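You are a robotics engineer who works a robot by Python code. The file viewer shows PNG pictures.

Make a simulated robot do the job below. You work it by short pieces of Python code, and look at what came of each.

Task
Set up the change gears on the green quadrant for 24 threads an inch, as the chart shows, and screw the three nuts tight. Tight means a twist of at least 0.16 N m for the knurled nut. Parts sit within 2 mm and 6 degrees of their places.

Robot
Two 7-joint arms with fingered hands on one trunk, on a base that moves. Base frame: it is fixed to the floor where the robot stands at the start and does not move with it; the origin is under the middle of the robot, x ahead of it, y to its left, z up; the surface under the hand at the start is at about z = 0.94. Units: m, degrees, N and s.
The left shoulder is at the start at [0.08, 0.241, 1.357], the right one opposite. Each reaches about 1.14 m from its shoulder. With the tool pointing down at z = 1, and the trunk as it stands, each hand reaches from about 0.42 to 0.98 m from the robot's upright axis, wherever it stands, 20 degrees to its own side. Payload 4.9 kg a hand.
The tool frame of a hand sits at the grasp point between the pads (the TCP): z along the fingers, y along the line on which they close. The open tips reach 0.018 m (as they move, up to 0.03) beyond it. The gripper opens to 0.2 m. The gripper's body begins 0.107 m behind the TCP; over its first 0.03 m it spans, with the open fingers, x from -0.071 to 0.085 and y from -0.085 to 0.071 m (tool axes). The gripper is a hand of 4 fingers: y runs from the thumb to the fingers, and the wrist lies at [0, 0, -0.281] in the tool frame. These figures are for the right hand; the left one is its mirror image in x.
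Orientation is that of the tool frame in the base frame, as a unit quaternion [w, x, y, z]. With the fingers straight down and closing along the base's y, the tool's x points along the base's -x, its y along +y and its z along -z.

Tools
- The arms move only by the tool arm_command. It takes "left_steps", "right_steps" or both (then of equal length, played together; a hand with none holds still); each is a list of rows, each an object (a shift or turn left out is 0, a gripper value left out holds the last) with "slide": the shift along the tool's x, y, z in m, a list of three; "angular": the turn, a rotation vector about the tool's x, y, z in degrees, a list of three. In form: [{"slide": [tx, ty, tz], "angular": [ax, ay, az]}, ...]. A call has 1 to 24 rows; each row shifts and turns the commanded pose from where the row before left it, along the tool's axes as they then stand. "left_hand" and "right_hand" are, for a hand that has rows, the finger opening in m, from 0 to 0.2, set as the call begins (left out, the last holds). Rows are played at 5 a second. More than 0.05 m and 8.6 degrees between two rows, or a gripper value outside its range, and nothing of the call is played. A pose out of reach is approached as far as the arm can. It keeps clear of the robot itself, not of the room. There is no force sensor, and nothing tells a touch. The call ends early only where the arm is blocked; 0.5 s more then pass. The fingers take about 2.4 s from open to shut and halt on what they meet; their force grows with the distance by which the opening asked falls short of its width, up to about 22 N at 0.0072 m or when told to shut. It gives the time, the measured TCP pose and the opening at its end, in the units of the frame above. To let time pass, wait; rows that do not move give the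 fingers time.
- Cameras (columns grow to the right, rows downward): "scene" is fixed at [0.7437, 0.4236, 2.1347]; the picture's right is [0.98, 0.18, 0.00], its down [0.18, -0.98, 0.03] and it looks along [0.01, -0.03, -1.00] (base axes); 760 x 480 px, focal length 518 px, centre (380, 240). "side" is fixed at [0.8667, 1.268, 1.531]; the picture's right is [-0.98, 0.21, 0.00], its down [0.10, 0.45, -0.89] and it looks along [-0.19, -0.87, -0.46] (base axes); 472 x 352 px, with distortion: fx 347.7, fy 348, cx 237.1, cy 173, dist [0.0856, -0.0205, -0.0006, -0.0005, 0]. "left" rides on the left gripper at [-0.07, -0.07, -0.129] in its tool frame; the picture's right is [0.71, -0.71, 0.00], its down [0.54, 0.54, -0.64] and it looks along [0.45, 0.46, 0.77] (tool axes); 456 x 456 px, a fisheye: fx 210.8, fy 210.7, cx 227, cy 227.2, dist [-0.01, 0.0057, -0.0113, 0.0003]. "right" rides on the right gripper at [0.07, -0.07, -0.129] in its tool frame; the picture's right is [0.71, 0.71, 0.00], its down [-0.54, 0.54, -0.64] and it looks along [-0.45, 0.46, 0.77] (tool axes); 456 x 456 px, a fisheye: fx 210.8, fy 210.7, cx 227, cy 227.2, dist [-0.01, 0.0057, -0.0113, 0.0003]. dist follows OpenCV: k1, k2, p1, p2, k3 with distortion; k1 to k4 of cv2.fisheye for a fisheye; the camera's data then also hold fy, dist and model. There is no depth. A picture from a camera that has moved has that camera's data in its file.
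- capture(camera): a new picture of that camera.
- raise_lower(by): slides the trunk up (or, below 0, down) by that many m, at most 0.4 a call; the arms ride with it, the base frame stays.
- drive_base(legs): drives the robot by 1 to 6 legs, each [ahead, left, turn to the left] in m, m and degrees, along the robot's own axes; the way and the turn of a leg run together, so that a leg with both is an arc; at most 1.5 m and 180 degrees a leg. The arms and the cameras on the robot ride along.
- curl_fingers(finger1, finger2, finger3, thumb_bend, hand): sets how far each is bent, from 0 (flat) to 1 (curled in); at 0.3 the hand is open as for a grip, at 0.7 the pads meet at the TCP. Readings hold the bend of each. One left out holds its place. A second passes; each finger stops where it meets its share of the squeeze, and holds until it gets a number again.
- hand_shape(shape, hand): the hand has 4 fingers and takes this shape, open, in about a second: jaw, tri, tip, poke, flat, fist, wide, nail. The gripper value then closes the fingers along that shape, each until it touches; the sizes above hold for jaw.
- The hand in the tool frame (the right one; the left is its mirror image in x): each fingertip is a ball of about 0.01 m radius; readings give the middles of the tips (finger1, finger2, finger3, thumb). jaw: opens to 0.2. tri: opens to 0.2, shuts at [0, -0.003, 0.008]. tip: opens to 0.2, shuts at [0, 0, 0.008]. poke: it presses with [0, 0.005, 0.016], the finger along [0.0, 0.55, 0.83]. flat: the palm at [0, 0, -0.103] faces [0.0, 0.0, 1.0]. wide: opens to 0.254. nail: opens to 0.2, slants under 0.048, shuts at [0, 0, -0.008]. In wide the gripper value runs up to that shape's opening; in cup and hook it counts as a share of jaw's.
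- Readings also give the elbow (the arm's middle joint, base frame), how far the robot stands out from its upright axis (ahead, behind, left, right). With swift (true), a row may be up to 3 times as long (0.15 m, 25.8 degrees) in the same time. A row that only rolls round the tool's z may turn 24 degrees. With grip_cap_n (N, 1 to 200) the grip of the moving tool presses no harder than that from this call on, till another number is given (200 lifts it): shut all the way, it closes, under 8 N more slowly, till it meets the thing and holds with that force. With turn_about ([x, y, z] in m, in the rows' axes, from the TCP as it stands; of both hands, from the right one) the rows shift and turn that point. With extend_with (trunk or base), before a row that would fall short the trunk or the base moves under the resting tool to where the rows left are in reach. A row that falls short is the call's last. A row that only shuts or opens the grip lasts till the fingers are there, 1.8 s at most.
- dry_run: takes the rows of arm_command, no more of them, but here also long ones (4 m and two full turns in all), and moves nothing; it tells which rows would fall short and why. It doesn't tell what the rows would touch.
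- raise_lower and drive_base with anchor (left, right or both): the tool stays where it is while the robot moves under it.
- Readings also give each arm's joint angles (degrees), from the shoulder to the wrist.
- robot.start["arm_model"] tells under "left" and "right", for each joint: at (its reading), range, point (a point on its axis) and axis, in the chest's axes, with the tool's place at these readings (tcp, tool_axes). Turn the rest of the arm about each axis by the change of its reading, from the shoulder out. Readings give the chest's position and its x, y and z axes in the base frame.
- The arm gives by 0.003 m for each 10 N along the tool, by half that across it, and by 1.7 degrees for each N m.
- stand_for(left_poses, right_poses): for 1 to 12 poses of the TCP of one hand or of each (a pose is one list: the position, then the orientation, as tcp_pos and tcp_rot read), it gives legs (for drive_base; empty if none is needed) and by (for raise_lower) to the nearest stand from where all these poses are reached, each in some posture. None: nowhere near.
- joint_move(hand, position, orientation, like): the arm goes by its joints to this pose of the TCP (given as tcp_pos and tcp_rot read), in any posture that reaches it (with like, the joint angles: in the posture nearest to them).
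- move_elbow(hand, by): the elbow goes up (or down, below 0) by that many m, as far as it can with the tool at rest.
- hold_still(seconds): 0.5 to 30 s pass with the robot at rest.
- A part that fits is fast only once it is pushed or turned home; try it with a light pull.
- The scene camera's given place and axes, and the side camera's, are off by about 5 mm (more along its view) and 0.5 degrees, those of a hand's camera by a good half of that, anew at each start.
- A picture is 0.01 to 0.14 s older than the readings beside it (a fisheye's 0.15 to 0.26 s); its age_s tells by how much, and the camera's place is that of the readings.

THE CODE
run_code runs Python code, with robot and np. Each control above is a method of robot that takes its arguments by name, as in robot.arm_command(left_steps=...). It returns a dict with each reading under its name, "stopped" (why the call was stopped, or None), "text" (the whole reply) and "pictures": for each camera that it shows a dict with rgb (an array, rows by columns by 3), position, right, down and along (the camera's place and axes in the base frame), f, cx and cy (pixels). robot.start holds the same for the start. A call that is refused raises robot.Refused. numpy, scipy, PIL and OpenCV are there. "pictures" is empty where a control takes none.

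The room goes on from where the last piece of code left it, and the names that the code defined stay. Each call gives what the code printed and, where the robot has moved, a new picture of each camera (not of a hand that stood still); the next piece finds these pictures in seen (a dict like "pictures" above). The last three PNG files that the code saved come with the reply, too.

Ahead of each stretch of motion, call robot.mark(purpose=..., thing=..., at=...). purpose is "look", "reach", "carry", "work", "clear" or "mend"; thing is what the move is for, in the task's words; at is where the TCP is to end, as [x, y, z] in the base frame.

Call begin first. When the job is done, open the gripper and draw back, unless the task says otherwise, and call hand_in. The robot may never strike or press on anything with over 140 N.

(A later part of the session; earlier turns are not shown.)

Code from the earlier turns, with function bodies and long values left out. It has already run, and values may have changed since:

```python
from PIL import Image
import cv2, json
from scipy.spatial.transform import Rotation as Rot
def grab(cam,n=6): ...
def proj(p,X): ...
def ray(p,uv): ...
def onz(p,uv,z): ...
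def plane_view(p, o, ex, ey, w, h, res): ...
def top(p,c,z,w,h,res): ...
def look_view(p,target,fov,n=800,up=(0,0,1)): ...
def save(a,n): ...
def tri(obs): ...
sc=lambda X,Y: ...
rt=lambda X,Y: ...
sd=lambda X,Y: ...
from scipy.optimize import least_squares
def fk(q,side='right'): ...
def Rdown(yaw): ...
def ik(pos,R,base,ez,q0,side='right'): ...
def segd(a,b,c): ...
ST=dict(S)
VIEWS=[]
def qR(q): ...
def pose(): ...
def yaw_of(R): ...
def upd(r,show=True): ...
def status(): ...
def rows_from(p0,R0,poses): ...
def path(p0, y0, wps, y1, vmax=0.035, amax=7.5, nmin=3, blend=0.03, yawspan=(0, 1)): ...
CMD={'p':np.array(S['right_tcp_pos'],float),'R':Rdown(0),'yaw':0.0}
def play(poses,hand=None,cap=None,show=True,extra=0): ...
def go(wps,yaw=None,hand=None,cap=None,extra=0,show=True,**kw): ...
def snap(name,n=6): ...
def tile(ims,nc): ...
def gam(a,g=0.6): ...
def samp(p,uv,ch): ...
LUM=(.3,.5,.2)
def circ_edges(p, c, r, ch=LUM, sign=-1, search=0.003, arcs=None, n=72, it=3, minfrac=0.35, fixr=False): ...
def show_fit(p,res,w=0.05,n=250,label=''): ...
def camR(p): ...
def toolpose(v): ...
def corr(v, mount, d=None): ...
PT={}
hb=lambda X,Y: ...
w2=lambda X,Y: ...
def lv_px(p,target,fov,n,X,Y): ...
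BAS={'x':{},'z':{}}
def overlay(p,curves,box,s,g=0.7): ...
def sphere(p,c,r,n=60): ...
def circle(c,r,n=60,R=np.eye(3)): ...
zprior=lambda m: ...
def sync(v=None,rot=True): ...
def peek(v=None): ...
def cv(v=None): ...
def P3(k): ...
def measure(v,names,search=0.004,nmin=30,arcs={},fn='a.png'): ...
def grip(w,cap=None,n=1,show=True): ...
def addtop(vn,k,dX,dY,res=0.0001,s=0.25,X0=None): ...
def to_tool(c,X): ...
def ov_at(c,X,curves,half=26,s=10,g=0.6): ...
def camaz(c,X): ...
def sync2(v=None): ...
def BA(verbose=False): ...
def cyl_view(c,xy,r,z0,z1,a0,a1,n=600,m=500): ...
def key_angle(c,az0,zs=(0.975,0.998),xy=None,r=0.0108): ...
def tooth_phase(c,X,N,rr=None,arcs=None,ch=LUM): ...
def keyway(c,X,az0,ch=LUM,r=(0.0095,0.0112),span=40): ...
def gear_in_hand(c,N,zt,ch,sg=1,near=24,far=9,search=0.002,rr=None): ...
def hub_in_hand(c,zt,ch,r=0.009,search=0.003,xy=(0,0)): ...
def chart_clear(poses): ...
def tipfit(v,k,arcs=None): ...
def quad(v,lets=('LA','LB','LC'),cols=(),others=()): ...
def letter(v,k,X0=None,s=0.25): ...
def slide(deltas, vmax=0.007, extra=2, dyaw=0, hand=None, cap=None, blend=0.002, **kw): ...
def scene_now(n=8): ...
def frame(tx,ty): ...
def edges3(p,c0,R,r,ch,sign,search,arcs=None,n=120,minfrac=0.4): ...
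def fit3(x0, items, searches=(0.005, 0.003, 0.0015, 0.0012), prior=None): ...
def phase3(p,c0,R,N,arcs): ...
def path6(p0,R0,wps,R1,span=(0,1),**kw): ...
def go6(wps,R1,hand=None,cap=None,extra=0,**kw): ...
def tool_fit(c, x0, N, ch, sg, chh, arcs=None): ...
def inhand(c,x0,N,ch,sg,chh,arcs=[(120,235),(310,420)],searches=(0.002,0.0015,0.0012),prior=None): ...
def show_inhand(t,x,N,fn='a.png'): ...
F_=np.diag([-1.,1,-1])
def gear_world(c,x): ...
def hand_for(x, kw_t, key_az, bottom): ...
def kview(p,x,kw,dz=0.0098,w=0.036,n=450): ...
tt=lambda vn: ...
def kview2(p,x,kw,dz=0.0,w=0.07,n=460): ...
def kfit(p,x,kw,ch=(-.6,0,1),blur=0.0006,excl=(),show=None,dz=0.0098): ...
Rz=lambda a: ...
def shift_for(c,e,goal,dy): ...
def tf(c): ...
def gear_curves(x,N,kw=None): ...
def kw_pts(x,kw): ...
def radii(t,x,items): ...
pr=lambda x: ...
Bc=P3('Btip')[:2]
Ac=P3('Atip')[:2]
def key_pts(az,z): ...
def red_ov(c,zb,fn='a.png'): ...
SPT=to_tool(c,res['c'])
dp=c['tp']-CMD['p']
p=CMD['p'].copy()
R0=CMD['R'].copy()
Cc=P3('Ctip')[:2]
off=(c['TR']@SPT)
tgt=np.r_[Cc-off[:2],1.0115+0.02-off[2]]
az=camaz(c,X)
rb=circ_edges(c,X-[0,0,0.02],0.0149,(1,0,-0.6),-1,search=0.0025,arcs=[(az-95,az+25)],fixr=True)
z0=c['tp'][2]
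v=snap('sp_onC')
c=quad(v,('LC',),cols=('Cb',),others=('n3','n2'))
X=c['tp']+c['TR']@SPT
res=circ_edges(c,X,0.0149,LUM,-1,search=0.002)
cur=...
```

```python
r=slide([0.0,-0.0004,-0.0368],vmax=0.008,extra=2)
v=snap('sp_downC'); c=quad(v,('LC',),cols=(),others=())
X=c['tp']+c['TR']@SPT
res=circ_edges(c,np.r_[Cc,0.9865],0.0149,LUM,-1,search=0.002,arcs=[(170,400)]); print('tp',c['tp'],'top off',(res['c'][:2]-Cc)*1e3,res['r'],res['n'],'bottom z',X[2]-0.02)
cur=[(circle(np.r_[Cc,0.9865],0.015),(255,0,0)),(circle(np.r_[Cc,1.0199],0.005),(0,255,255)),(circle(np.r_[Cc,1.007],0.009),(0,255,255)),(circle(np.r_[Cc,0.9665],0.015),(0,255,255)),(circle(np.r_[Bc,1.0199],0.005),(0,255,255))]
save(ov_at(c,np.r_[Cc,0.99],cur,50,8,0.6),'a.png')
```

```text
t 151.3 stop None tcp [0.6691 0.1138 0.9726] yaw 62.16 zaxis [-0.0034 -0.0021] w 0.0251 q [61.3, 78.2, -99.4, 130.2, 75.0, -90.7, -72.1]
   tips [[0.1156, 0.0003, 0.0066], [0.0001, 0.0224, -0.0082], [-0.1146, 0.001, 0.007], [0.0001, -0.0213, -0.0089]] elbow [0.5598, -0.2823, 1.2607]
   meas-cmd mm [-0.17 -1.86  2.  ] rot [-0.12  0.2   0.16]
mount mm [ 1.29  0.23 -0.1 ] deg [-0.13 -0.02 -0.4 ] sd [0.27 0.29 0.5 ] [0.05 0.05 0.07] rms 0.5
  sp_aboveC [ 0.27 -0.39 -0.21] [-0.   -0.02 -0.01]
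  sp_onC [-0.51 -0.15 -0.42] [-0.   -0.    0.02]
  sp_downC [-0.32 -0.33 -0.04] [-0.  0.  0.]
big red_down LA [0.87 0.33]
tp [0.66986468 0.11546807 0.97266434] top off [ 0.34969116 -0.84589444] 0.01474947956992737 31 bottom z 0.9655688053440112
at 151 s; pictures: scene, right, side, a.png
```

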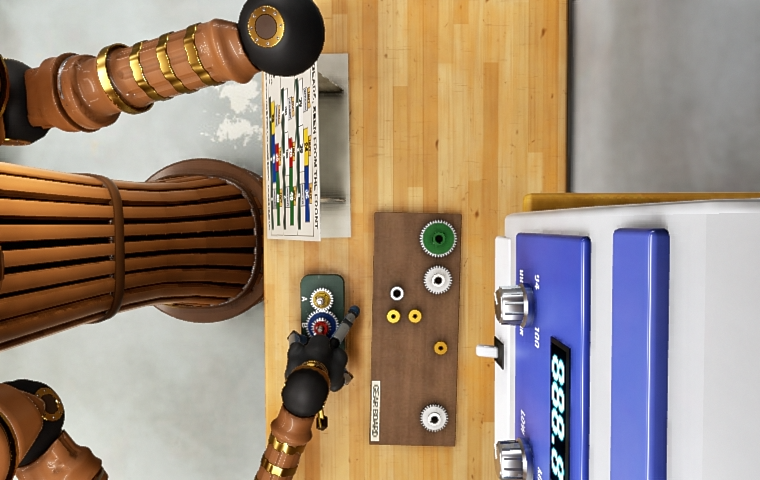

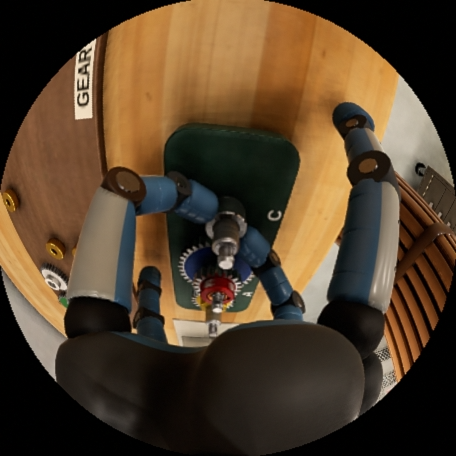

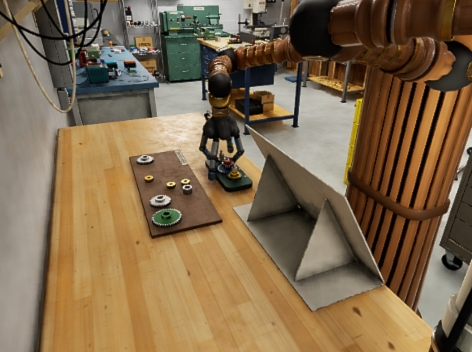

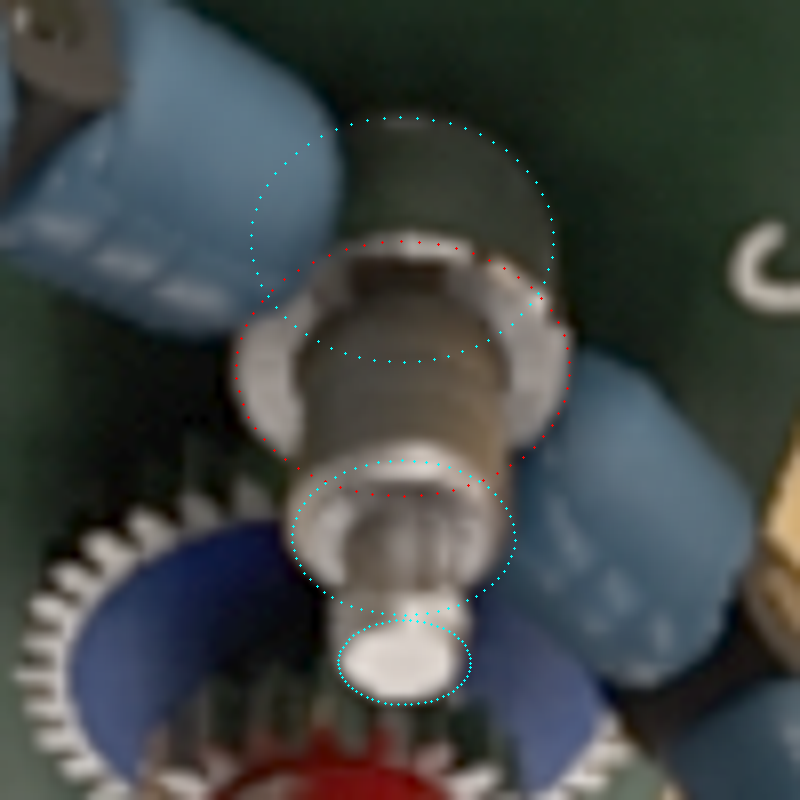

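```python
CMD['p']=c['tp']-np.array([0,0,0.0008]); CMD['R']=Rot.from_rotvec(np.radians([-0.12,0.15,0.2])).as_matrix()@CMD['R']; CMD['yaw']=yaw_of(CMD['R'])
p=CMD['p'].copy(); R0=CMD['R'].copy()
G=P3('greenH'); print(G)
pp=path6(p+np.array([0,0,0.018]),R0,[[p[0],p[1],1.05],[G[0],G[1],1.03],[G[0],G[1],0.984]],Rdown(45),vmax=0.038,amax=8,blend=0.03,span=(0.2,0.9))
print(len(pp),chart_clear([(q,yaw_of(R_)) for q,R_ in pp]))
d=robot.dry_run(right_steps=rows_from(p,R0,[(np.array([p[0],p[1],1.05]),R0),(np.array([G[0],G[1],1.03]),Rdown(45)),(np.array([G[0],G[1],0.96]),Rdown(45))])); print(d['text'])
```

```text
[0.88256404 0.41445948 0.97353871]
15 {'cam': np.float64(0.212), 'palm': np.float64(0.091), 'pinch': np.float64(0.109), 'spare': np.float64(0.167)}
every row is in reach
right fingertips at the last pose, as now bent (base frame): [[0.8, 0.332, 0.954], [0.867, 0.43, 0.968], [0.964, 0.495, 0.953], [0.897, 0.399, 0.969]]
at 151 s; pictures: scene, side
```

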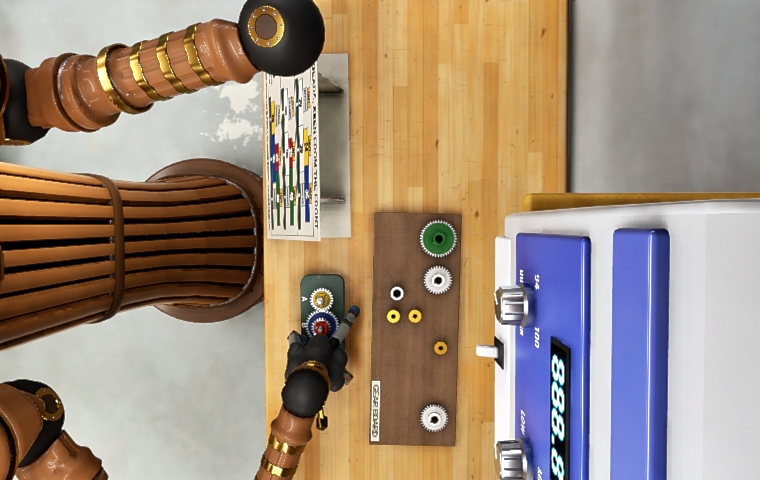

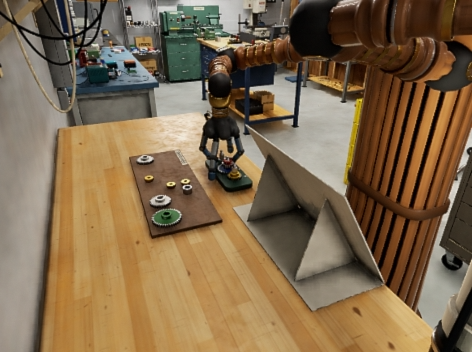

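```python
robot.mark(purpose='clear',thing='spacer on stud C',at=[p[0],p[1],1.04])
r=play([(p+np.array([0,0,0.0005]),R0),(p+np.array([0,0,0.001]),R0),(p+np.array([0,0,0.006]),R0),(p+np.array([0,0,0.018]),R0)],hand=0.035,show=False)
robot.mark(purpose='reach',thing='green 40-tooth gear',at=[G[0],G[1],0.9627])
r=go6([[p[0],p[1],1.054],[G[0],G[1],1.03],[G[0],G[1],0.984]],Rdown(45),extra=2,vmax=0.038,amax=8,blend=0.028,span=(0.2,0.9))
v=snap('over_green'); measure(v,['green','greenH','w1','sp1','n2'],fn='a.png'); BA(); c=cv(v)
print(c['tp'],yaw_of(c['TR']),c['TR'][:,2],'green in tool',to_tool(c,P3('greenH'))*1e3, ST['right_width'])
print(tooth_phase(c,P3('green'),40,arcs=[(190,290)]),tooth_phase(c,P3('green'),40,arcs=[(10,100)]))
```

```text
t 157.8 stop None tcp [0.8815 0.4141 0.9824] yaw 45.28 zaxis [ 0.0034 -0.0029] w 0.0352 q [14.1, 80.0, -88.5, 73.0, 79.6, -88.4, -65.9]
   tips [[0.1442, -0.0006, -0.0112], [0.0002, 0.0276, -0.0078], [-0.1453, -0.0008, -0.0145], [0.0003, -0.0269, -0.0083]] elbow [0.6937, 0.041, 1.2854]
   meas-cmd mm [-1.06 -0.36 -1.6 ] rot [-0.17 -0.19  0.28]
green d [ 1.2 -0.2] r 36.1 56 0.2 True
greenH d [ 1.2 -0.2] r 9.2 61 0.2 True
w1 d [ 1.2 -0.1] r 9.1 67 0.07 True
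sp1 d [1.2 0.1] r 14.6 67 0.24 True
n2 d [5.8 2.8] r 17.1 20 0.27 False
mount mm [ 1.35  0.28 -0.11] deg [-0.13 -0.02 -0.38] sd [0.26 0.28 0.5 ] [0.05 0.05 0.07] rms 0.5
  sp_onC [-0.49 -0.14 -0.42] [-0.   -0.    0.02]
  sp_downC [-0.29 -0.32 -0.05] [-0.  0.  0.]
  over_green [-0.98  0.    0.18] [-0.    0.    0.01]
big red_down LA [0.86 0.33]
[0.88121333 0.41538595 0.98317251] 45.312757913751796 [ 0.00100269 -0.00310266 -0.99999468] green in tool [-0.39800856 -1.71006522  9.67750562] 0.0352
(0.87, 28.4) (0.74, 22.1)
at 158 s; pictures: scene, right, side, a.png
```

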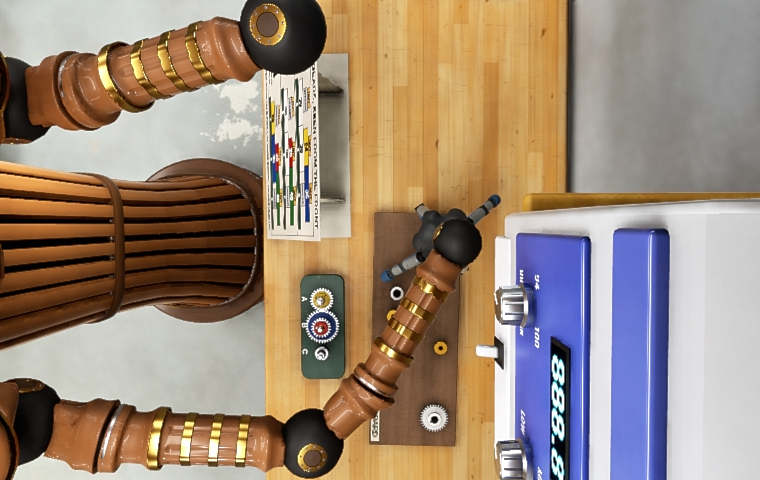

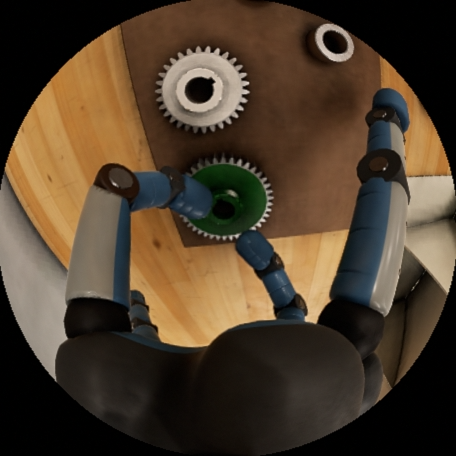

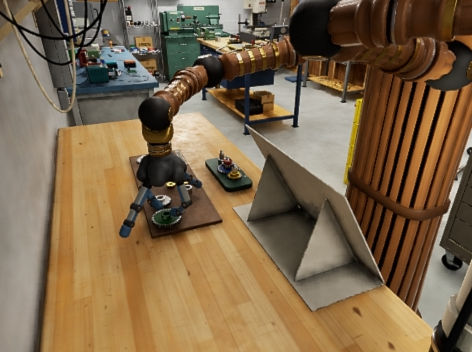

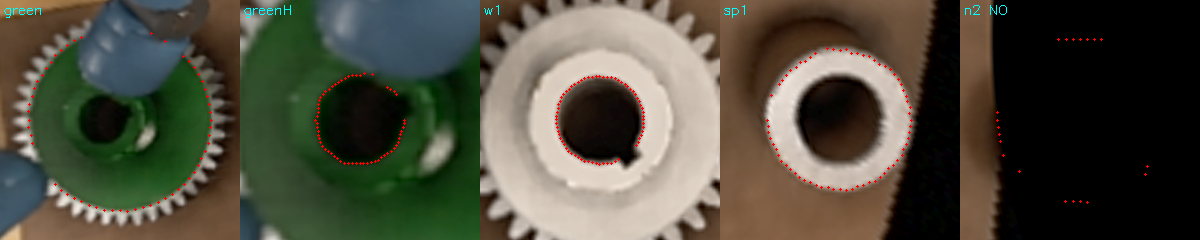

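```python
r=slide([[0.0014,-0.0006,-0.008],[0.0014,-0.0006,-0.0204]],vmax=0.008,extra=2)
v=snap('nail_green'); measure(v,['green','greenH','w1','sp1'],fn=None); BA(); c=cv(v)
print(c['tp'],yaw_of(c['TR']),c['TR'][:,2],'green in tool',to_tool(c,P3('greenH'))*1e3, ST['right_width'])
save(ov_at(c,P3('green'),[(circle(P3('greenH'),0.015),(255,0,0)),(circle(P3('green'),0.0364,90),(255,0,0))],60,7,0.55),'a.png')
```

```text
t 159.1 stop None tcp [0.8827 0.4129 0.9648] yaw 45.28 zaxis [ 0.0015 -0.0037] w 0.0352 q [14.0, 79.4, -90.0, 72.1, 79.5, -86.7, -66.4]
   tips [[0.1442, -0.0006, -0.0112], [0.0002, 0.0276, -0.0078], [-0.1453, -0.0008, -0.0145], [0.0003, -0.0269, -0.0083]] elbow [0.6905, 0.0434, 1.2805]
   meas-cmd mm [-1.26 -0.96  1.2 ] rot [-0.21 -0.09  0.28]
green d [-0.3  0.8] r 36.1 50 0.16 True
greenH d [-0.4  0.8] r 9.1 67 0.22 True
w1 d [-0.6  1.1] r 9.1 67 0.07 True
sp1 d [-0.3  1.6] r 14.3 42 0.2 True
mount mm [ 1.34  0.18 -0.1 ] deg [-0.13 -0.01 -0.4 ] sd [0.25 0.27 0.5 ] [0.05 0.05 0.06] rms 0.5
  sp_downC [-0.3  -0.32 -0.05] [-0.  0.  0.]
  over_green [-1.04  0.14  0.13] [-0.    0.   -0.01]
  nail_green [ 0.33 -1.03  0.37] [-0.    0.    0.05]
big red_down LA [0.86 0.33]
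[0.88338153 0.41353255 0.96382694] 45.25413977909971 [ 0.00158546 -0.00245648 -0.99999573] green in tool [-0.20966744  1.16060756 -9.61240766] 0.0352
at 159 s; pictures: scene, right, side, a.png
```

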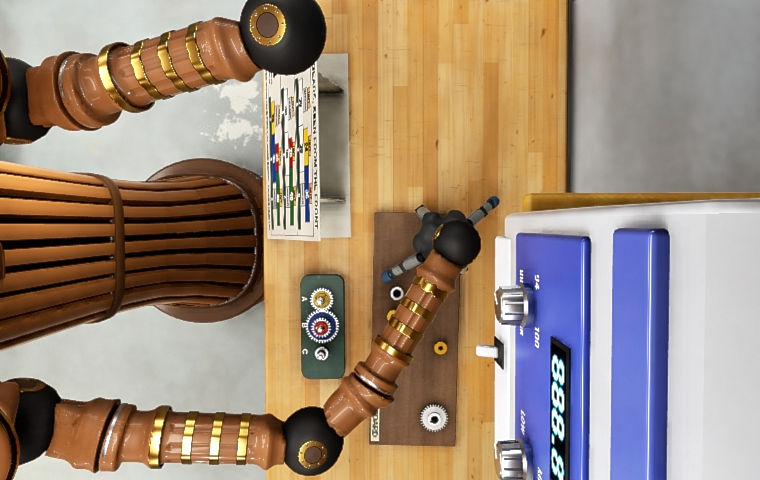

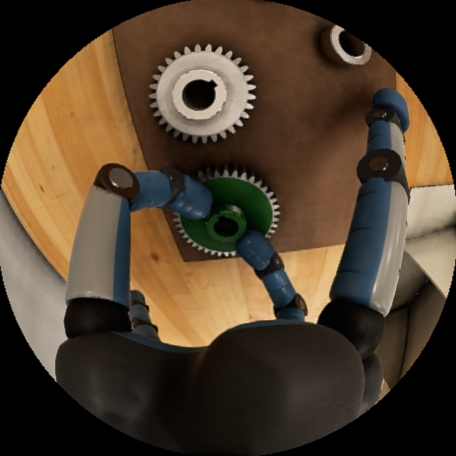

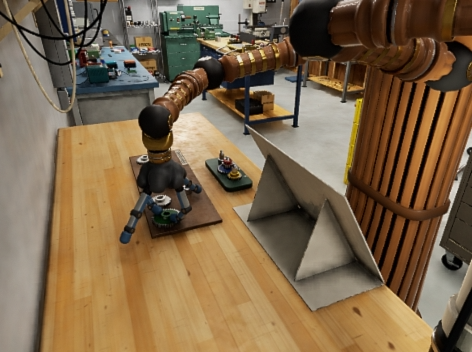

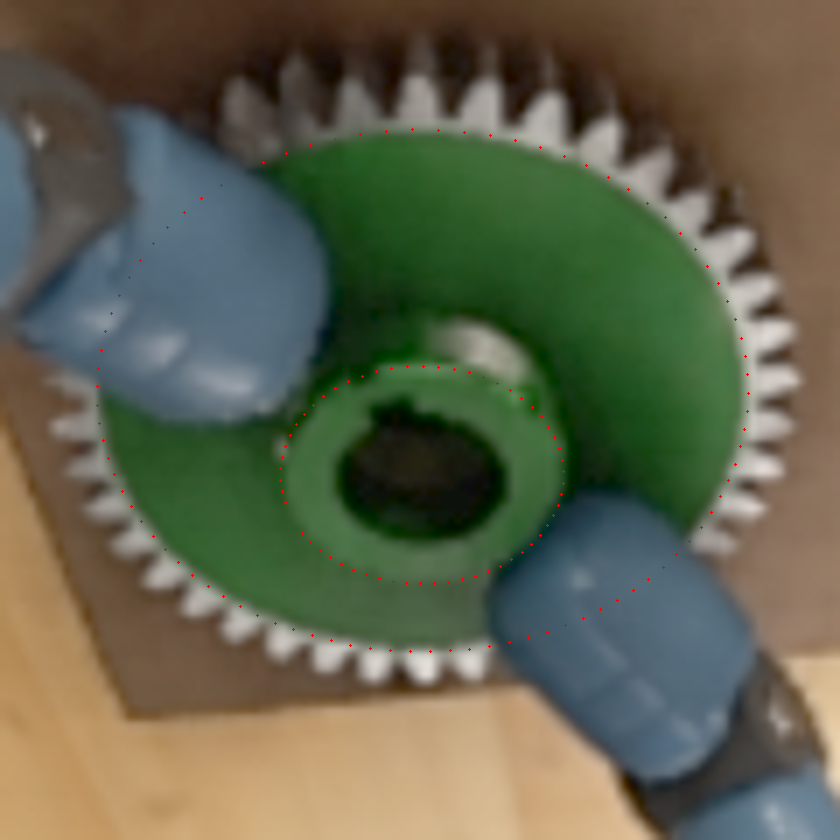

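```python
for w in VIEWS:
    if w['name'] in('nail_low','grip_yellow3','nail_blue','grip_blue2','nail_blue_t','grip_blue3','red_low','grip_red2','over_green','nail_green'):
        cc=cv(w); print(w['name'],np.round(cc['tp']*1e3,1),'read',np.round(w['tcp']*1e3,1),'tips',np.round(w['tips'][[1,3]]*1e3,1).tolist())
print(BAS['z'])
```

```text
nail_low [793.7 389.3 964.9] read [792.9 389.1 964.9] tips [[-0.1, 27.8, -8.2], [0.8, -26.9, -8.2]]
grip_yellow3 [792.8 387.7 963.5] read [793.3 386.9 964.7] tips [[-0.1, 22.1, -9.0], [0.0, -21.8, -8.7]]
nail_blue [850.4 136.3 982.7] read [850.1 136.  982.6] tips [[-0.2, 27.5, -7.1], [0.0, -28.0, -6.6]]
grip_blue2 [850.2 136.5 962.7] read [850.3 136.  962.5] tips [[0.2, 22.5, -8.5], [0.2, -22.1, -9.0]]
nail_blue_t [743.4 169.8 984.1] read [744.9 170.3 983.5] tips [[-0.2, 28.1, -7.9], [-0.1, -27.8, -8.1]]
grip_blue3 [737.7 167.  965.8] read [738.2 168.4 966. ] tips [[0.8, 22.9, -8.4], [0.9, -21.9, -8.5]]
red_low [848.3  -7.9 962.3] read [848.2  -8.1 962.6] tips [[-0.2, 25.3, -8.8], [0.5, -25.1, -8.1]]
grip_red2 [849.   -8.5 962. ] read [848.   -8.2 962.5] tips [[0.4, 21.8, -8.2], [0.3, -23.2, -8.1]]
over_green [881.2 415.5 983.1] read [881.5 414.1 982.4] tips [[0.2, 27.6, -7.8], [0.3, -26.9, -8.3]]
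nail_green [883.4 413.5 963.8] read [882.7 412.9 964.8] tips [[0.2, 27.6, -7.8], [0.3, -26.9, -8.3]]
{'col': 0.966157164522934, 'tip': 1.0197752159926634, 'disc': 0.9636747547453849, 'hub': 0.9734358651031164, 'bush': 0.9956051206404974, 'brd': 0.9502638891027625, 'nut': 0.9668756523444784, 'sp': 0.9731447805573737, 'plate': 0.9633163487552177}
at 159 s; pictures: none, as the robot has not moved
```

```python
p=CMD['p'].copy(); R0=CMD['R'].copy()
r=play([(p+np.array([-0.0001,0.0008,-0.0011]),R0)],show=False)
r=grip(0.0,200,n=1)
v=snap('grip_green'); measure(v,['w1','sp1'],fn=None); BA(); c=cv(v)
rg=circ_edges(c,P3('green'),0.0362,(1,-1,0),1,search=0.003); rh=circ_edges(c,P3('greenH'),0.009,(0,1,0),1,search=0.003)
print(c['tp'],yaw_of(c['TR']),c['TR'][:,2],'green in tool',to_tool(c,rg['c'])*1e3,to_tool(c,rh['c'])*1e3, ST['right_width'],(rg['c']-P3('green'))*1e3)
print(tooth_phase(c,rg['c'],40,arcs=[(190,290)]),tooth_phase(c,rg['c'],40,arcs=[(10,100)]))
save(ov_at(c,P3('green'),[(circle(rh['c'],0.015),(255,0,0)),(circle(rg['c'],0.0364,90),(255,0,0))],60,7,0.55),'a.png')
```

```text
t 160.7 stop None tcp [0.8832 0.4143 0.9611] yaw 44.82 zaxis [ 0.0034 -0.0029] w 0.0275 q [13.8, 79.3, -89.9, 71.9, 79.4, -86.7, -65.9]
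   tips [[0.1413, -0.0005, -0.0083], [0.0001, 0.0218, -0.0095], [-0.1413, 0.0002, -0.0093], [0.0006, -0.0207, -0.0084]] elbow [0.6901, 0.0456, 1.278]
w1 d [-0.9  0.2] r 9.0 66 0.07 True
sp1 d [-0.4  1.5] r 14.2 34 0.18 True
mount mm [ 1.3   0.12 -0.1 ] deg [-0.13 -0.01 -0.42] sd [0.25 0.26 0.5 ] [0.05 0.05 0.06] rms 0.51
  over_green [-1.11  0.18  0.09] [ 0.01 -0.   -0.03]
  nail_green [ 0.25 -1.03  0.36] [0.   0.   0.04]
  grip_green [ 0.62 -0.32  0.67] [-0.02  0.01  0.08]
big red_down LA [0.85 0.34]
[0.8830731  0.41473212 0.96269678] 44.93238232879732 [-8.10136125e-04 -5.13242194e-03 -9.99986501e-01] green in tool [ 0.62204716 -0.82725913 -0.91496144] [  0.56889568  -0.80195234 -10.6807881 ] 0.0275 [ 0.57666534 -0.83142029  0.        ]
(0.57, 25.1) (0.44, 25.0)
at 161 s; pictures: scene, right, side, a.png
```

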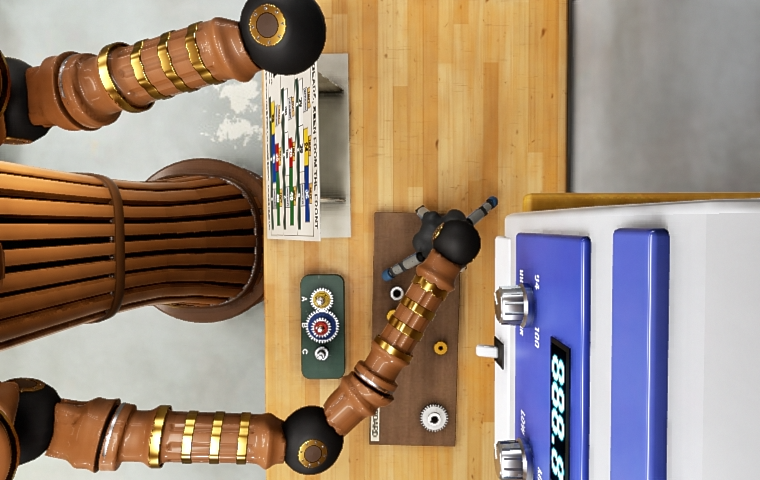

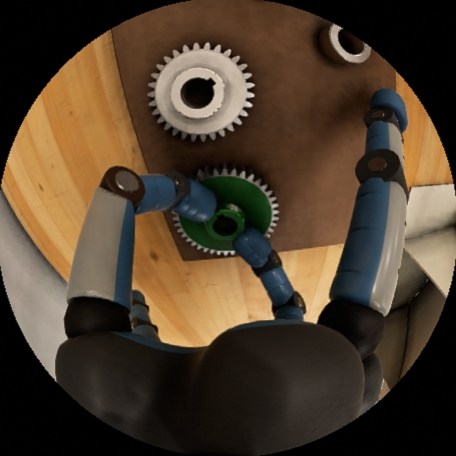

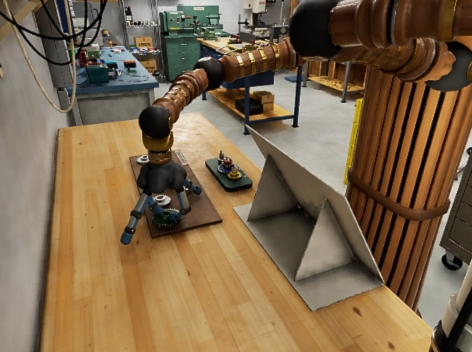

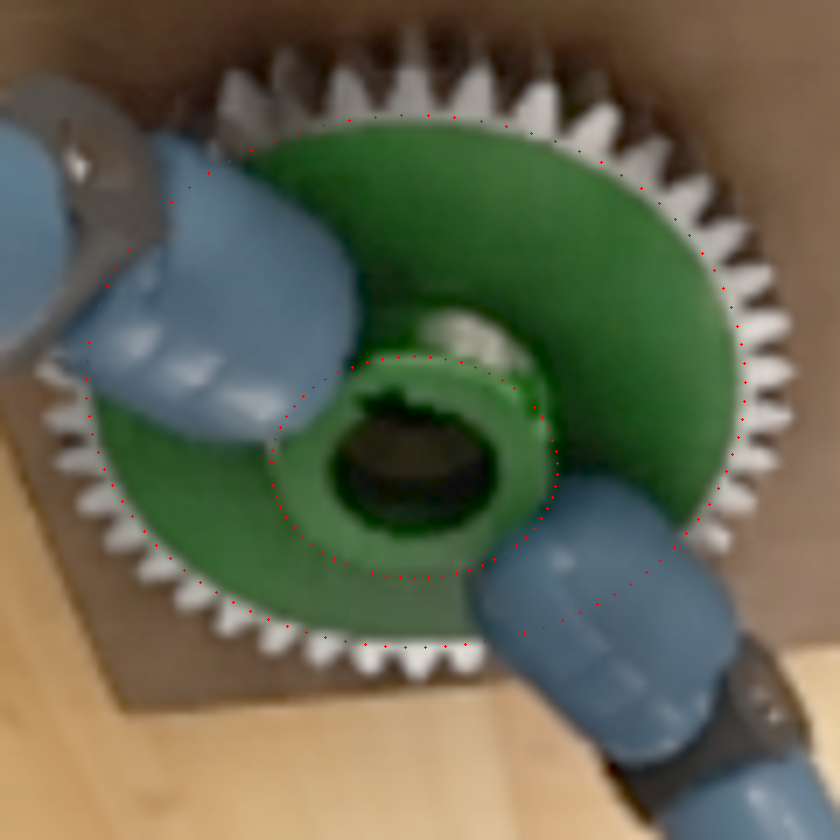

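```python
xg0=np.r_[F_@to_tool(c,rg['c']),0,0]; cg0=c
Cc=P3('Ctip')[:2]; Bc=P3('Btip')[:2]
robot.mark(purpose='carry',thing='green 40-tooth gear onto stud C',at=[Cc[0],Cc[1],0.9955])
p=CMD['p'].copy(); R0=CMD['R'].copy()
poses=[(p,R0)]*3+[(p+np.array([0,0,dz]),R0) for dz in (0.0015,0.004,0.008,0.013,0.018,0.021)]
r=play(poses,extra=2)
v=snap('lift_green'); measure(v,['w1','sp1'],fn=None); BA(); c=cv(v)
GA=[(160,250),(300,400)]
xg_b,tb=inhand(cg0,xg0,40,(1,-1,0),1,(0,1,0),prior=None)
xg,tg=inhand(c,xg0,40,(1,-1,0),1,(0,1,0),searches=(0.003,0.002,0.0012))
print(ST['right_width'],c['tp'])
ims=[overlay(t,gear_curves(x_,40)+[(circle(x_[:3],0.0364,90,frame(*x_[3:])),(255,0,0))],(165,155,295,275),5,0.55) for x_,t in((xg_b,tb),(xg,tg))]
save(tile(ims,2),'a.png')
```

```text
t 163.0 stop None tcp [0.8838 0.4148 0.9836] yaw 44.82 zaxis [ 0.0034 -0.0029] w 0.0261 q [13.9, 80.4, -88.7, 72.7, 80.0, -88.3, -65.6]
   tips [[0.1166, 0.0001, 0.0064], [0.0001, 0.0218, -0.0095], [-0.1152, -0.0006, 0.0066], [0.0006, -0.0207, -0.0084]] elbow [0.6921, 0.0422, 1.288]
   meas-cmd mm [-0.06  0.14  0.1 ] rot [-0.17 -0.19 -0.18]
w1 d [ 0.9 -0.4] r 9.1 67 0.14 True
sp1 d [ 0.8 -0.5] r 14.7 70 0.2 True
mount mm [ 1.33  0.16 -0.1 ] deg [-0.13 -0.01 -0.41] sd [0.24 0.25 0.5 ] [0.05 0.05 0.06] rms 0.5
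  nail_green [ 0.35 -1.08  0.38] [0.   0.   0.04]
  grip_green [ 0.72 -0.38  0.7 ] [-0.02  0.01  0.08]
  lift_green [-0.74  0.37 -0.16] [ 0.    0.   -0.01]
big red_down LA [0.85 0.34]
fit [ 0.34  0.13 -0.62] tilt [ 0.39 -0.09] inl 178 / 180 rms 0.12
fit [0.23 0.28 0.11] tilt [ 0.4  -0.55] inl 173 / 182 rms 0.12
0.0261 [0.88297247 0.41524899 0.98366154]
at 163 s; pictures: scene, right, side, a.png
```

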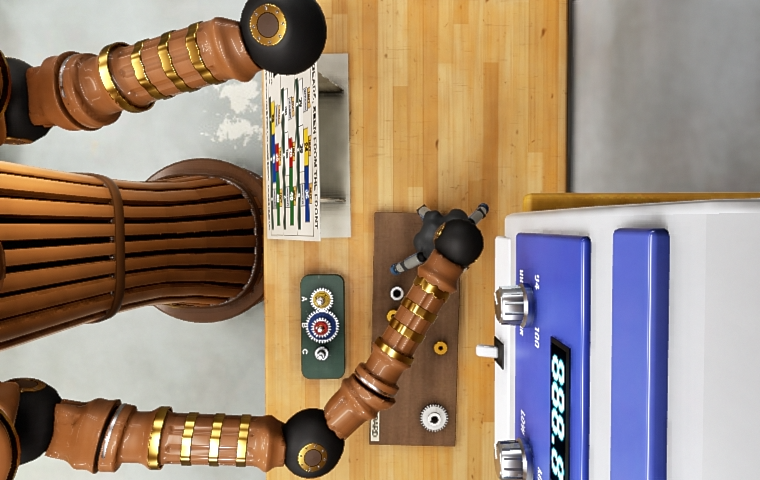

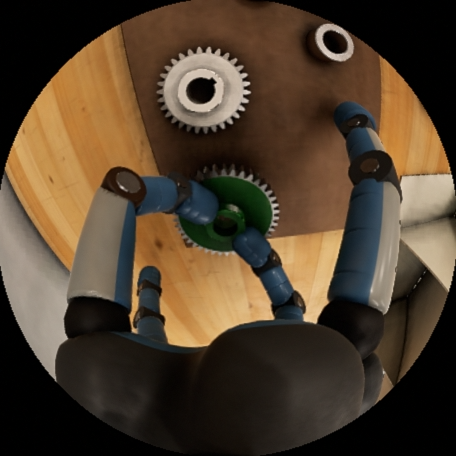

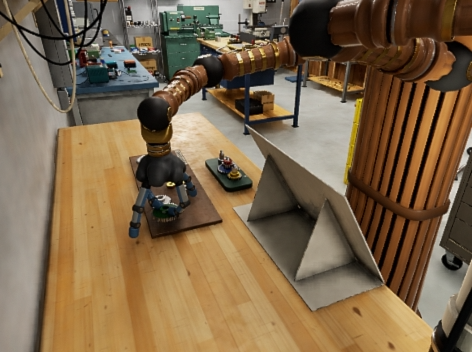

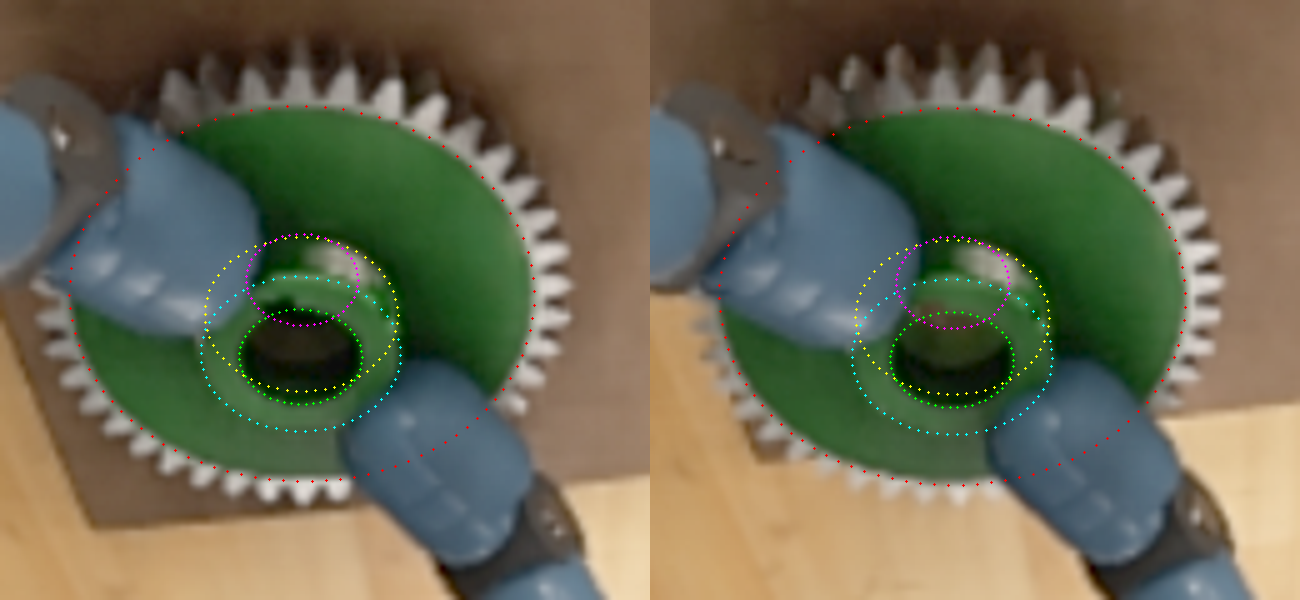

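```python
xgt=np.array([-0.0006,-0.00055,0.0014,0,np.radians(-0.3)])
ph=[phase3(tg,xg[:3],frame(*xg[3:]),40,[a]) for a in[(130,235),(315,420)]]; print('in hand',ph,'before',[phase3(tb,xg_b[:3],frame(*xg_b[3:]),40,[a]) for a in[(130,235),(315,420)]])
azBC=np.degrees(np.arctan2(*(Cc-Bc)[[1,0]]))%360; print('azBC',azBC,np.linalg.norm(Cc-Bc))
for nm in('sp_aboveC','sp_onC','sp_downC'):
    w=[w for w in VIEWS if w['name']==nm][0]; cc=cv(w)
    print(nm,'blue',tooth_phase(cc,np.r_[Bc,0.9766],36,arcs=[(-20,50)]),'red',tooth_phase(cc,np.r_[Bc,0.9964],20,arcs=[(220,360)]),tooth_phase(cc,np.r_[Bc,0.9964],20,arcs=[(-50,50)]))
w=[w for w in VIEWS if w['name']=='sp_downC'][0]; cc=cv(w)
a=np.radians(180.9+np.arange(20)*18); P=np.stack([np.cos(a),np.sin(a),0*a],1)*0.022
save(ov_at(cc,np.r_[Bc,0.9964],[(P+np.r_[Bc,0.9964],(0,255,0))],32,12,0.55),'a.png')
```

```text
in hand [(1.94, 29.7), (1.81, 7.6)] before [(0.85, 30.4), (0.47, 25.8)]
azBC 280.6653509957446 0.060398011125566614
sp_aboveC blue (0.1, 23.9) red (3.36, 5.7) (1.12, 15.9)
sp_onC blue (0.68, 21.7) red (1.42, 6.8) (1.83, 19.3)
sp_downC blue (9.36, 21.5) red (1.76, 10.7) (17.86, 18.5)
at 163 s; pictures: a.png
```

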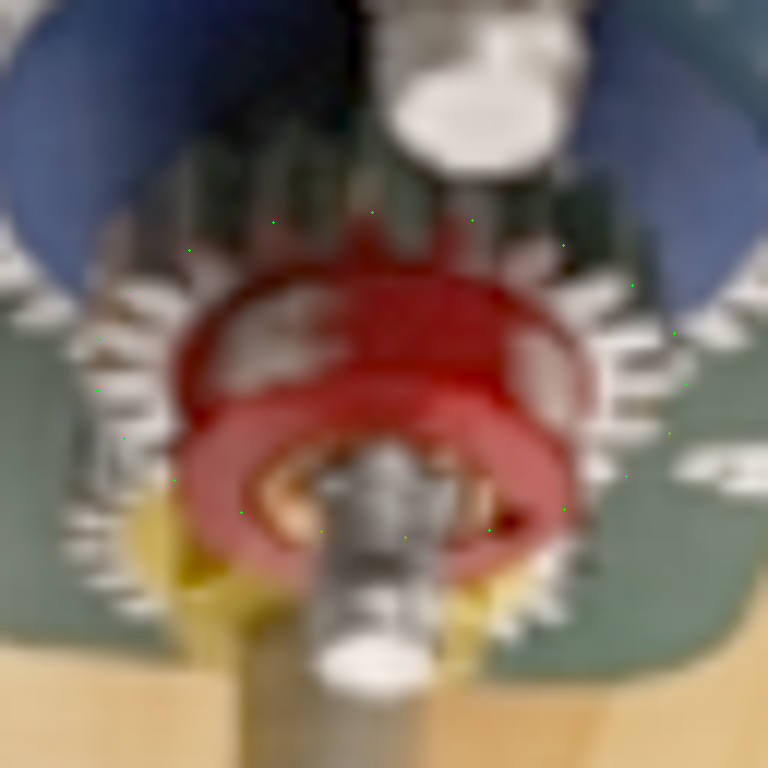

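```python
CMD['p']=c['tp'].copy(); CMD['R']=Rot.from_rotvec(np.radians([-0.15,-0.1,-0.1])).as_matrix()@CMD['R']; CMD['yaw']=yaw_of(CMD['R'])
pC,RC=hand_for(xgt,0,63.0,[Cc[0],Cc[1],1.0105]); print(pC,yaw_of(RC),RC[:,2])
p=CMD['p'].copy(); u=pC-p
r=go6([[p[0]+0.03*u[0],p[1]+0.03*u[1],1.002],[p[0]+0.3*u[0],p[1]+0.3*u[1],1.012],[p[0]+0.58*u[0],p[1]+0.58*u[1],1.047],[pC[0],pC[1],1.047],pC],RC,extra=2,vmax=0.022,amax=4,blend=0.02,span=(0.15,0.75))
v=snap('green_aboveC'); c=quad(v,('LC',),others=('n3','n2','w2'))
xg2,tg2=inhand(c,xg,40,(1,-1,0),1,(0,1,0))
print(ST['right_width'],c['tp'],[phase3(tg2,xg2[:3],frame(*xg2[3:]),40,[a]) for a in[(130,235),(315,420)]])
save(np.array(Image.fromarray(gam(c['rgb'],0.6)).crop((150,130,310,310)).resize((800,900),Image.BICUBIC)),'a.png')
```

```text
[0.66943596 0.11484903 1.01919688] 62.999999999999986 [-0.00237708 -0.00466528 -0.99998629]
t 168.5 stop None tcp [0.6705 0.114  1.0192] yaw 62.83 zaxis [-0.0072  0.0003] w 0.0253 q [61.1, 80.9, -94.2, 131.3, 80.5, -92.9, -72.1]
   tips [[0.116, -0.0004, 0.0063], [-0.0007, 0.0224, -0.0096], [-0.1152, -0.0006, 0.0066], [0.0006, -0.0207, -0.0084]] elbow [0.563, -0.2848, 1.2869]
   meas-cmd mm [ 1.06 -0.85  0.  ] rot [ 0.28  0.28 -0.17]
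n3 d [-0.1  1.4] r 14.9 36 0.27 True
n2 d [-0.1  1.5] r 14.6 42 0.31 True
w2 d [1.7 0.6] r 8.5 28 0.26 True
mount mm [ 1.35  0.16 -0.1 ] deg [-0.14 -0.01 -0.4 ] sd [0.24 0.25 0.5 ] [0.05 0.05 0.06] rms 0.52
  grip_green [ 0.74 -0.38  0.71] [-0.02  0.01  0.08]
  lift_green [-0.72  0.37 -0.14] [ 0.    0.   -0.01]
  green_aboveC [ 2.05  0.02 -1.99] [ 0.04 -0.01 -0.03]
big red_down LA [0.87 0.34]
fit [-0.35 -0.29  0.82] tilt [0.51 0.89] inl 153 / 177 rms 0.15
0.0253 [0.67263852 0.11473229 1.01782392] [(1.93, 5.8), (2.62, 21.4)]
at 168 s; pictures: scene, right, side, a.png
```

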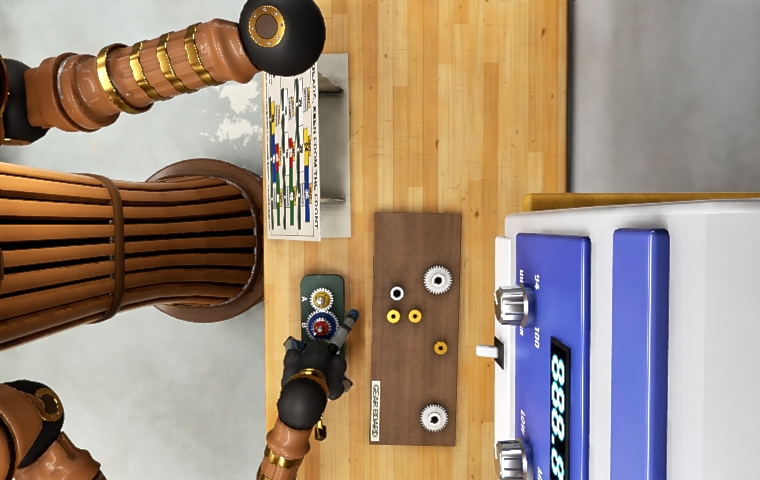

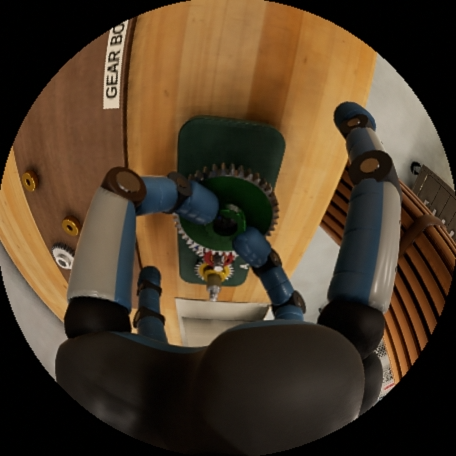

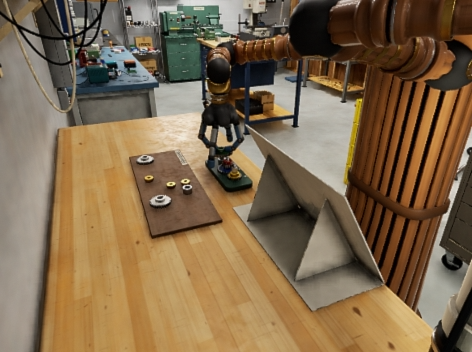

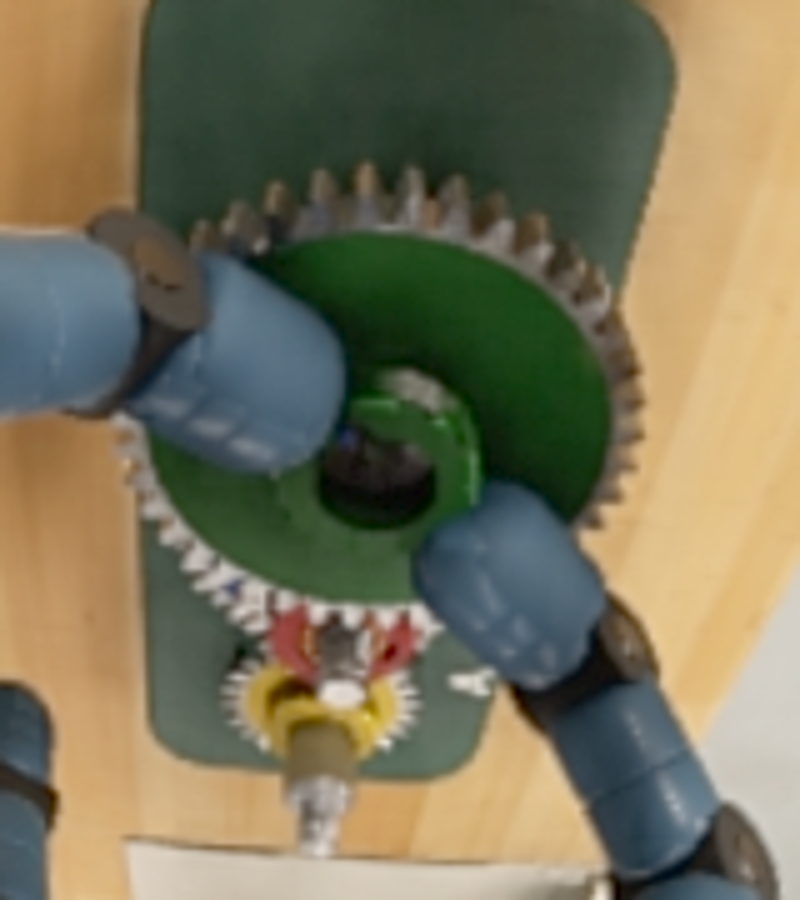

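```python
PT.pop((v['name'],'LC'),None); PT.pop((v['name'],'w2'),None); BA(); 
def match(cref,cnew,X,half=0.008,search=0.004,res=0.0002,show=None):
    # where the flat patch at X of the reference view lies in the new view
    A=top(cref,X,X[2],2*half,2*half,res).astype(np.float32); B_=top(cnew,X,X[2],2*(half+search),2*(half+search),res).astype(np.float32)
    M=cv2.matchTemplate(B_,A,cv2.TM_CCOEFF_NORMED); j,i=np.unravel_index(M.argmax(),M.shape); c0_=(M.shape[0]-1)/2
    def sub(a,b,c_): return 0.5*(a-c_)/(a-2*b+c_)
    di=sub(M[j,i-1],M[j,i],M[j,i+1]) if 0<i<M.shape[1]-1 else 0; dj=sub(M[j-1,i],M[j,i],M[j+1,i]) if 0<j<M.shape[0]-1 else 0
    d=np.array([-(j+dj-c0_)*res,-(i+di-c0_)*res,0])
    if show is not None: show+= [cv2.resize(gam(A.astype(np.uint8)),(200,200)),cv2.resize(gam(top(cnew,X+d,X[2],2*half,2*half,res)),(200,200))]
    return proj(cnew,X+d),d,M.max()
def resect(cnew,obs,sp=0.002,sr=0.15):
    def mk(q):
        c_=dict(cnew); R_=Rot.from_rotvec(q[3:]).as_matrix(); c_['position']=cnew['position']+q[:3]
        for k in('right','down','along'): c_[k]=R_@cnew[k]
        c_['TR']=R_@cnew['TR']; c_['tp']=c_['position']+R_@(cnew['tp']-cnew['position']); return c_
    def f(q):
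        c_=mk(q); return np.concatenate([(proj(c_,X)-uv)/s for X,uv,s in obs]+[q[:3]/sp,np.degrees(q[3:])/sr])
    o=least_squares(f,np.zeros(6),x_scale=[1e-3]*3+[2e-3]*3,loss='soft_l1'); print('resect',np.round(o.x[:3]*1e3,2),np.round(np.degrees(o.x[3:]),2),'res',np.round(o.fun[:-6],1))
    return mk(o.x)
ex=np.r_[(Bc-Cc)/np.linalg.norm(Bc-Cc),0]; ey=np.array([ex[1],-ex[0],0]); PZ=BAS['z']['plate']
feat=[(np.r_[Bc,1.0199],0.006),(np.r_[Ac,1.0199],0.006)]+[(np.r_[Bc,PZ]+ex*a*0.114+ey*b*0.044,0.016) for a in(1,-1) for b in(1,-1)]
def locate(v,refname,feat,fn='b.png',extra=()):
    cr=cv([w for w in VIEWS if w['name']==refname][0]); cn=cv(v); obs=[]; sh=[]
    for X,h in feat:
        uv,d,m=match(cr,cn,X,h,show=sh); print(np.round(d[:2]*1e3,2),round(float(m),2),end=' | ')
        if m>0.85: obs.append((X,uv,0.2))
    for k in extra:
        if (v['name'],k) in PT: obs.append((P3(k),PT[v['name'],k][0],0.45))
    print()
    if fn: save(tile(sh,6),fn)
    return resect(cn,obs)
c=locate(v,'sp_aboveC',feat,extra=('n2','n3')); print(c['tp'],c['TR'][:,2],yaw_of(c['TR']))
```

```text
mount mm [ 1.34  0.16 -0.1 ] deg [-0.13 -0.01 -0.4 ] sd [0.24 0.25 0.5 ] [0.05 0.05 0.06] rms 0.5
  grip_green [ 0.73 -0.37  0.7 ] [-0.02  0.01  0.08]
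  lift_green [-0.73  0.38 -0.16] [ 0.    0.   -0.01]
  green_aboveC [ 0.3  -0.71 -0.25] [-0.01  0.01 -0.04]
big red_down LA [0.85 0.34]
[0.18 0.53] 0.93 | [-0.14  0.86] 0.87 | [-0.11  1.3 ] 1.0 | [0.12 1.28] 1.0 | [-0.21  0.78] 1.0 | [-0.22  0.58] 1.0 | 
resect [ 0.07 -0.42  0.18] [-0.08 -0.04  0.06] res [ 0.8  0.8 -0.5 -0.  -0.3 -0.6  0.8 -0.2  0.  -1.  -0.7  0.5  0.1  0.3
  0.1  0.2]
[0.67096433 0.11339128 1.01958617] [-7.73395628e-03 -9.95528795e-04 -9.99969597e-01] 62.90355086088371
at 168 s; pictures: b.png
```

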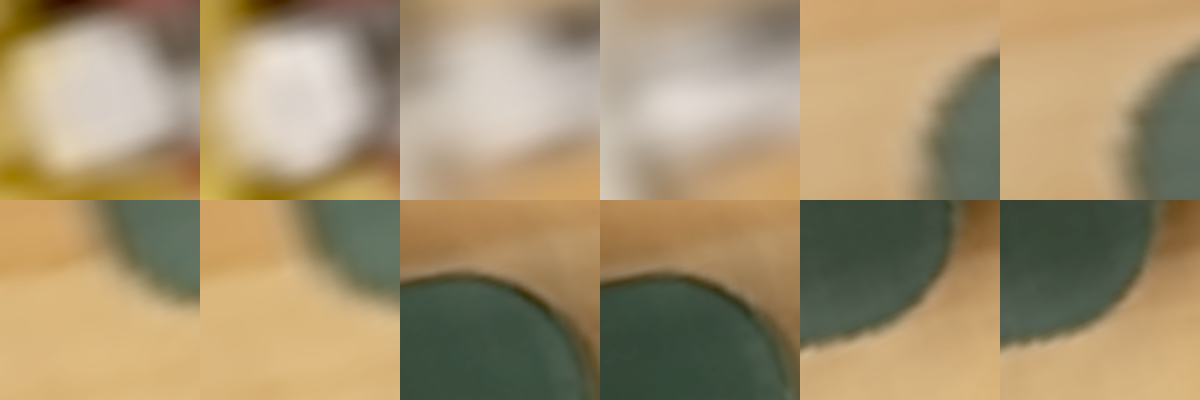

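```python
ims=[overlay(t,gear_curves(xgt,40,1.9)+[(circle(xgt[:3],0.0364,90,frame(*xgt[3:])),(255,0,0))],(168,158,288,262),7,0.55) for t in(tb,tg,tg2)]
save(tile(ims[1:],2),'a.png')
e,Rg=gear_world(c,xgt); print('bottom',e-Rg[:,2]*0.0101,'off',((e-Rg[:,2]*0.0101)[:2]-Cc)*1e3,'axis',Rg[:,2])
for nm,t in(('before',tb),('lift',tg),('now',tg2)):
    a=circ_edges(t,xgt[:3],0.0362,(1,-1,0),1,search=0.002,arcs=[(120,235),(310,420)]); b=circ_edges(t,xgt[:3]+[0,0,0.0098],0.009,(0,1,0),1,search=0.002,arcs=[(-60,170)])
    print(nm,np.round(a['c']*1e3,2),round(a['r']*1e3,2),a['n'],np.round(b['c']*1e3,2),round(b['r']*1e3,2),b['n'])
```

```text
bottom [0.67113745 0.11264503 1.01088544] off [ 1.48050427 -1.42623476] axis [ 0.00534895 -0.00366571  0.99997898]
before [-0.85 -1.16  1.4 ] 35.79 41 [-0.82 -1.09 11.2 ] 9.03 47
lift [-0.35 -0.41  1.4 ] 36.25 42 [-0.62 -0.48 11.2 ] 8.97 47
now [-0.72 -0.52  1.4 ] 36.07 40 [-0.65 -0.68 11.2 ] 9.04 46
at 168 s; pictures: a.png
```

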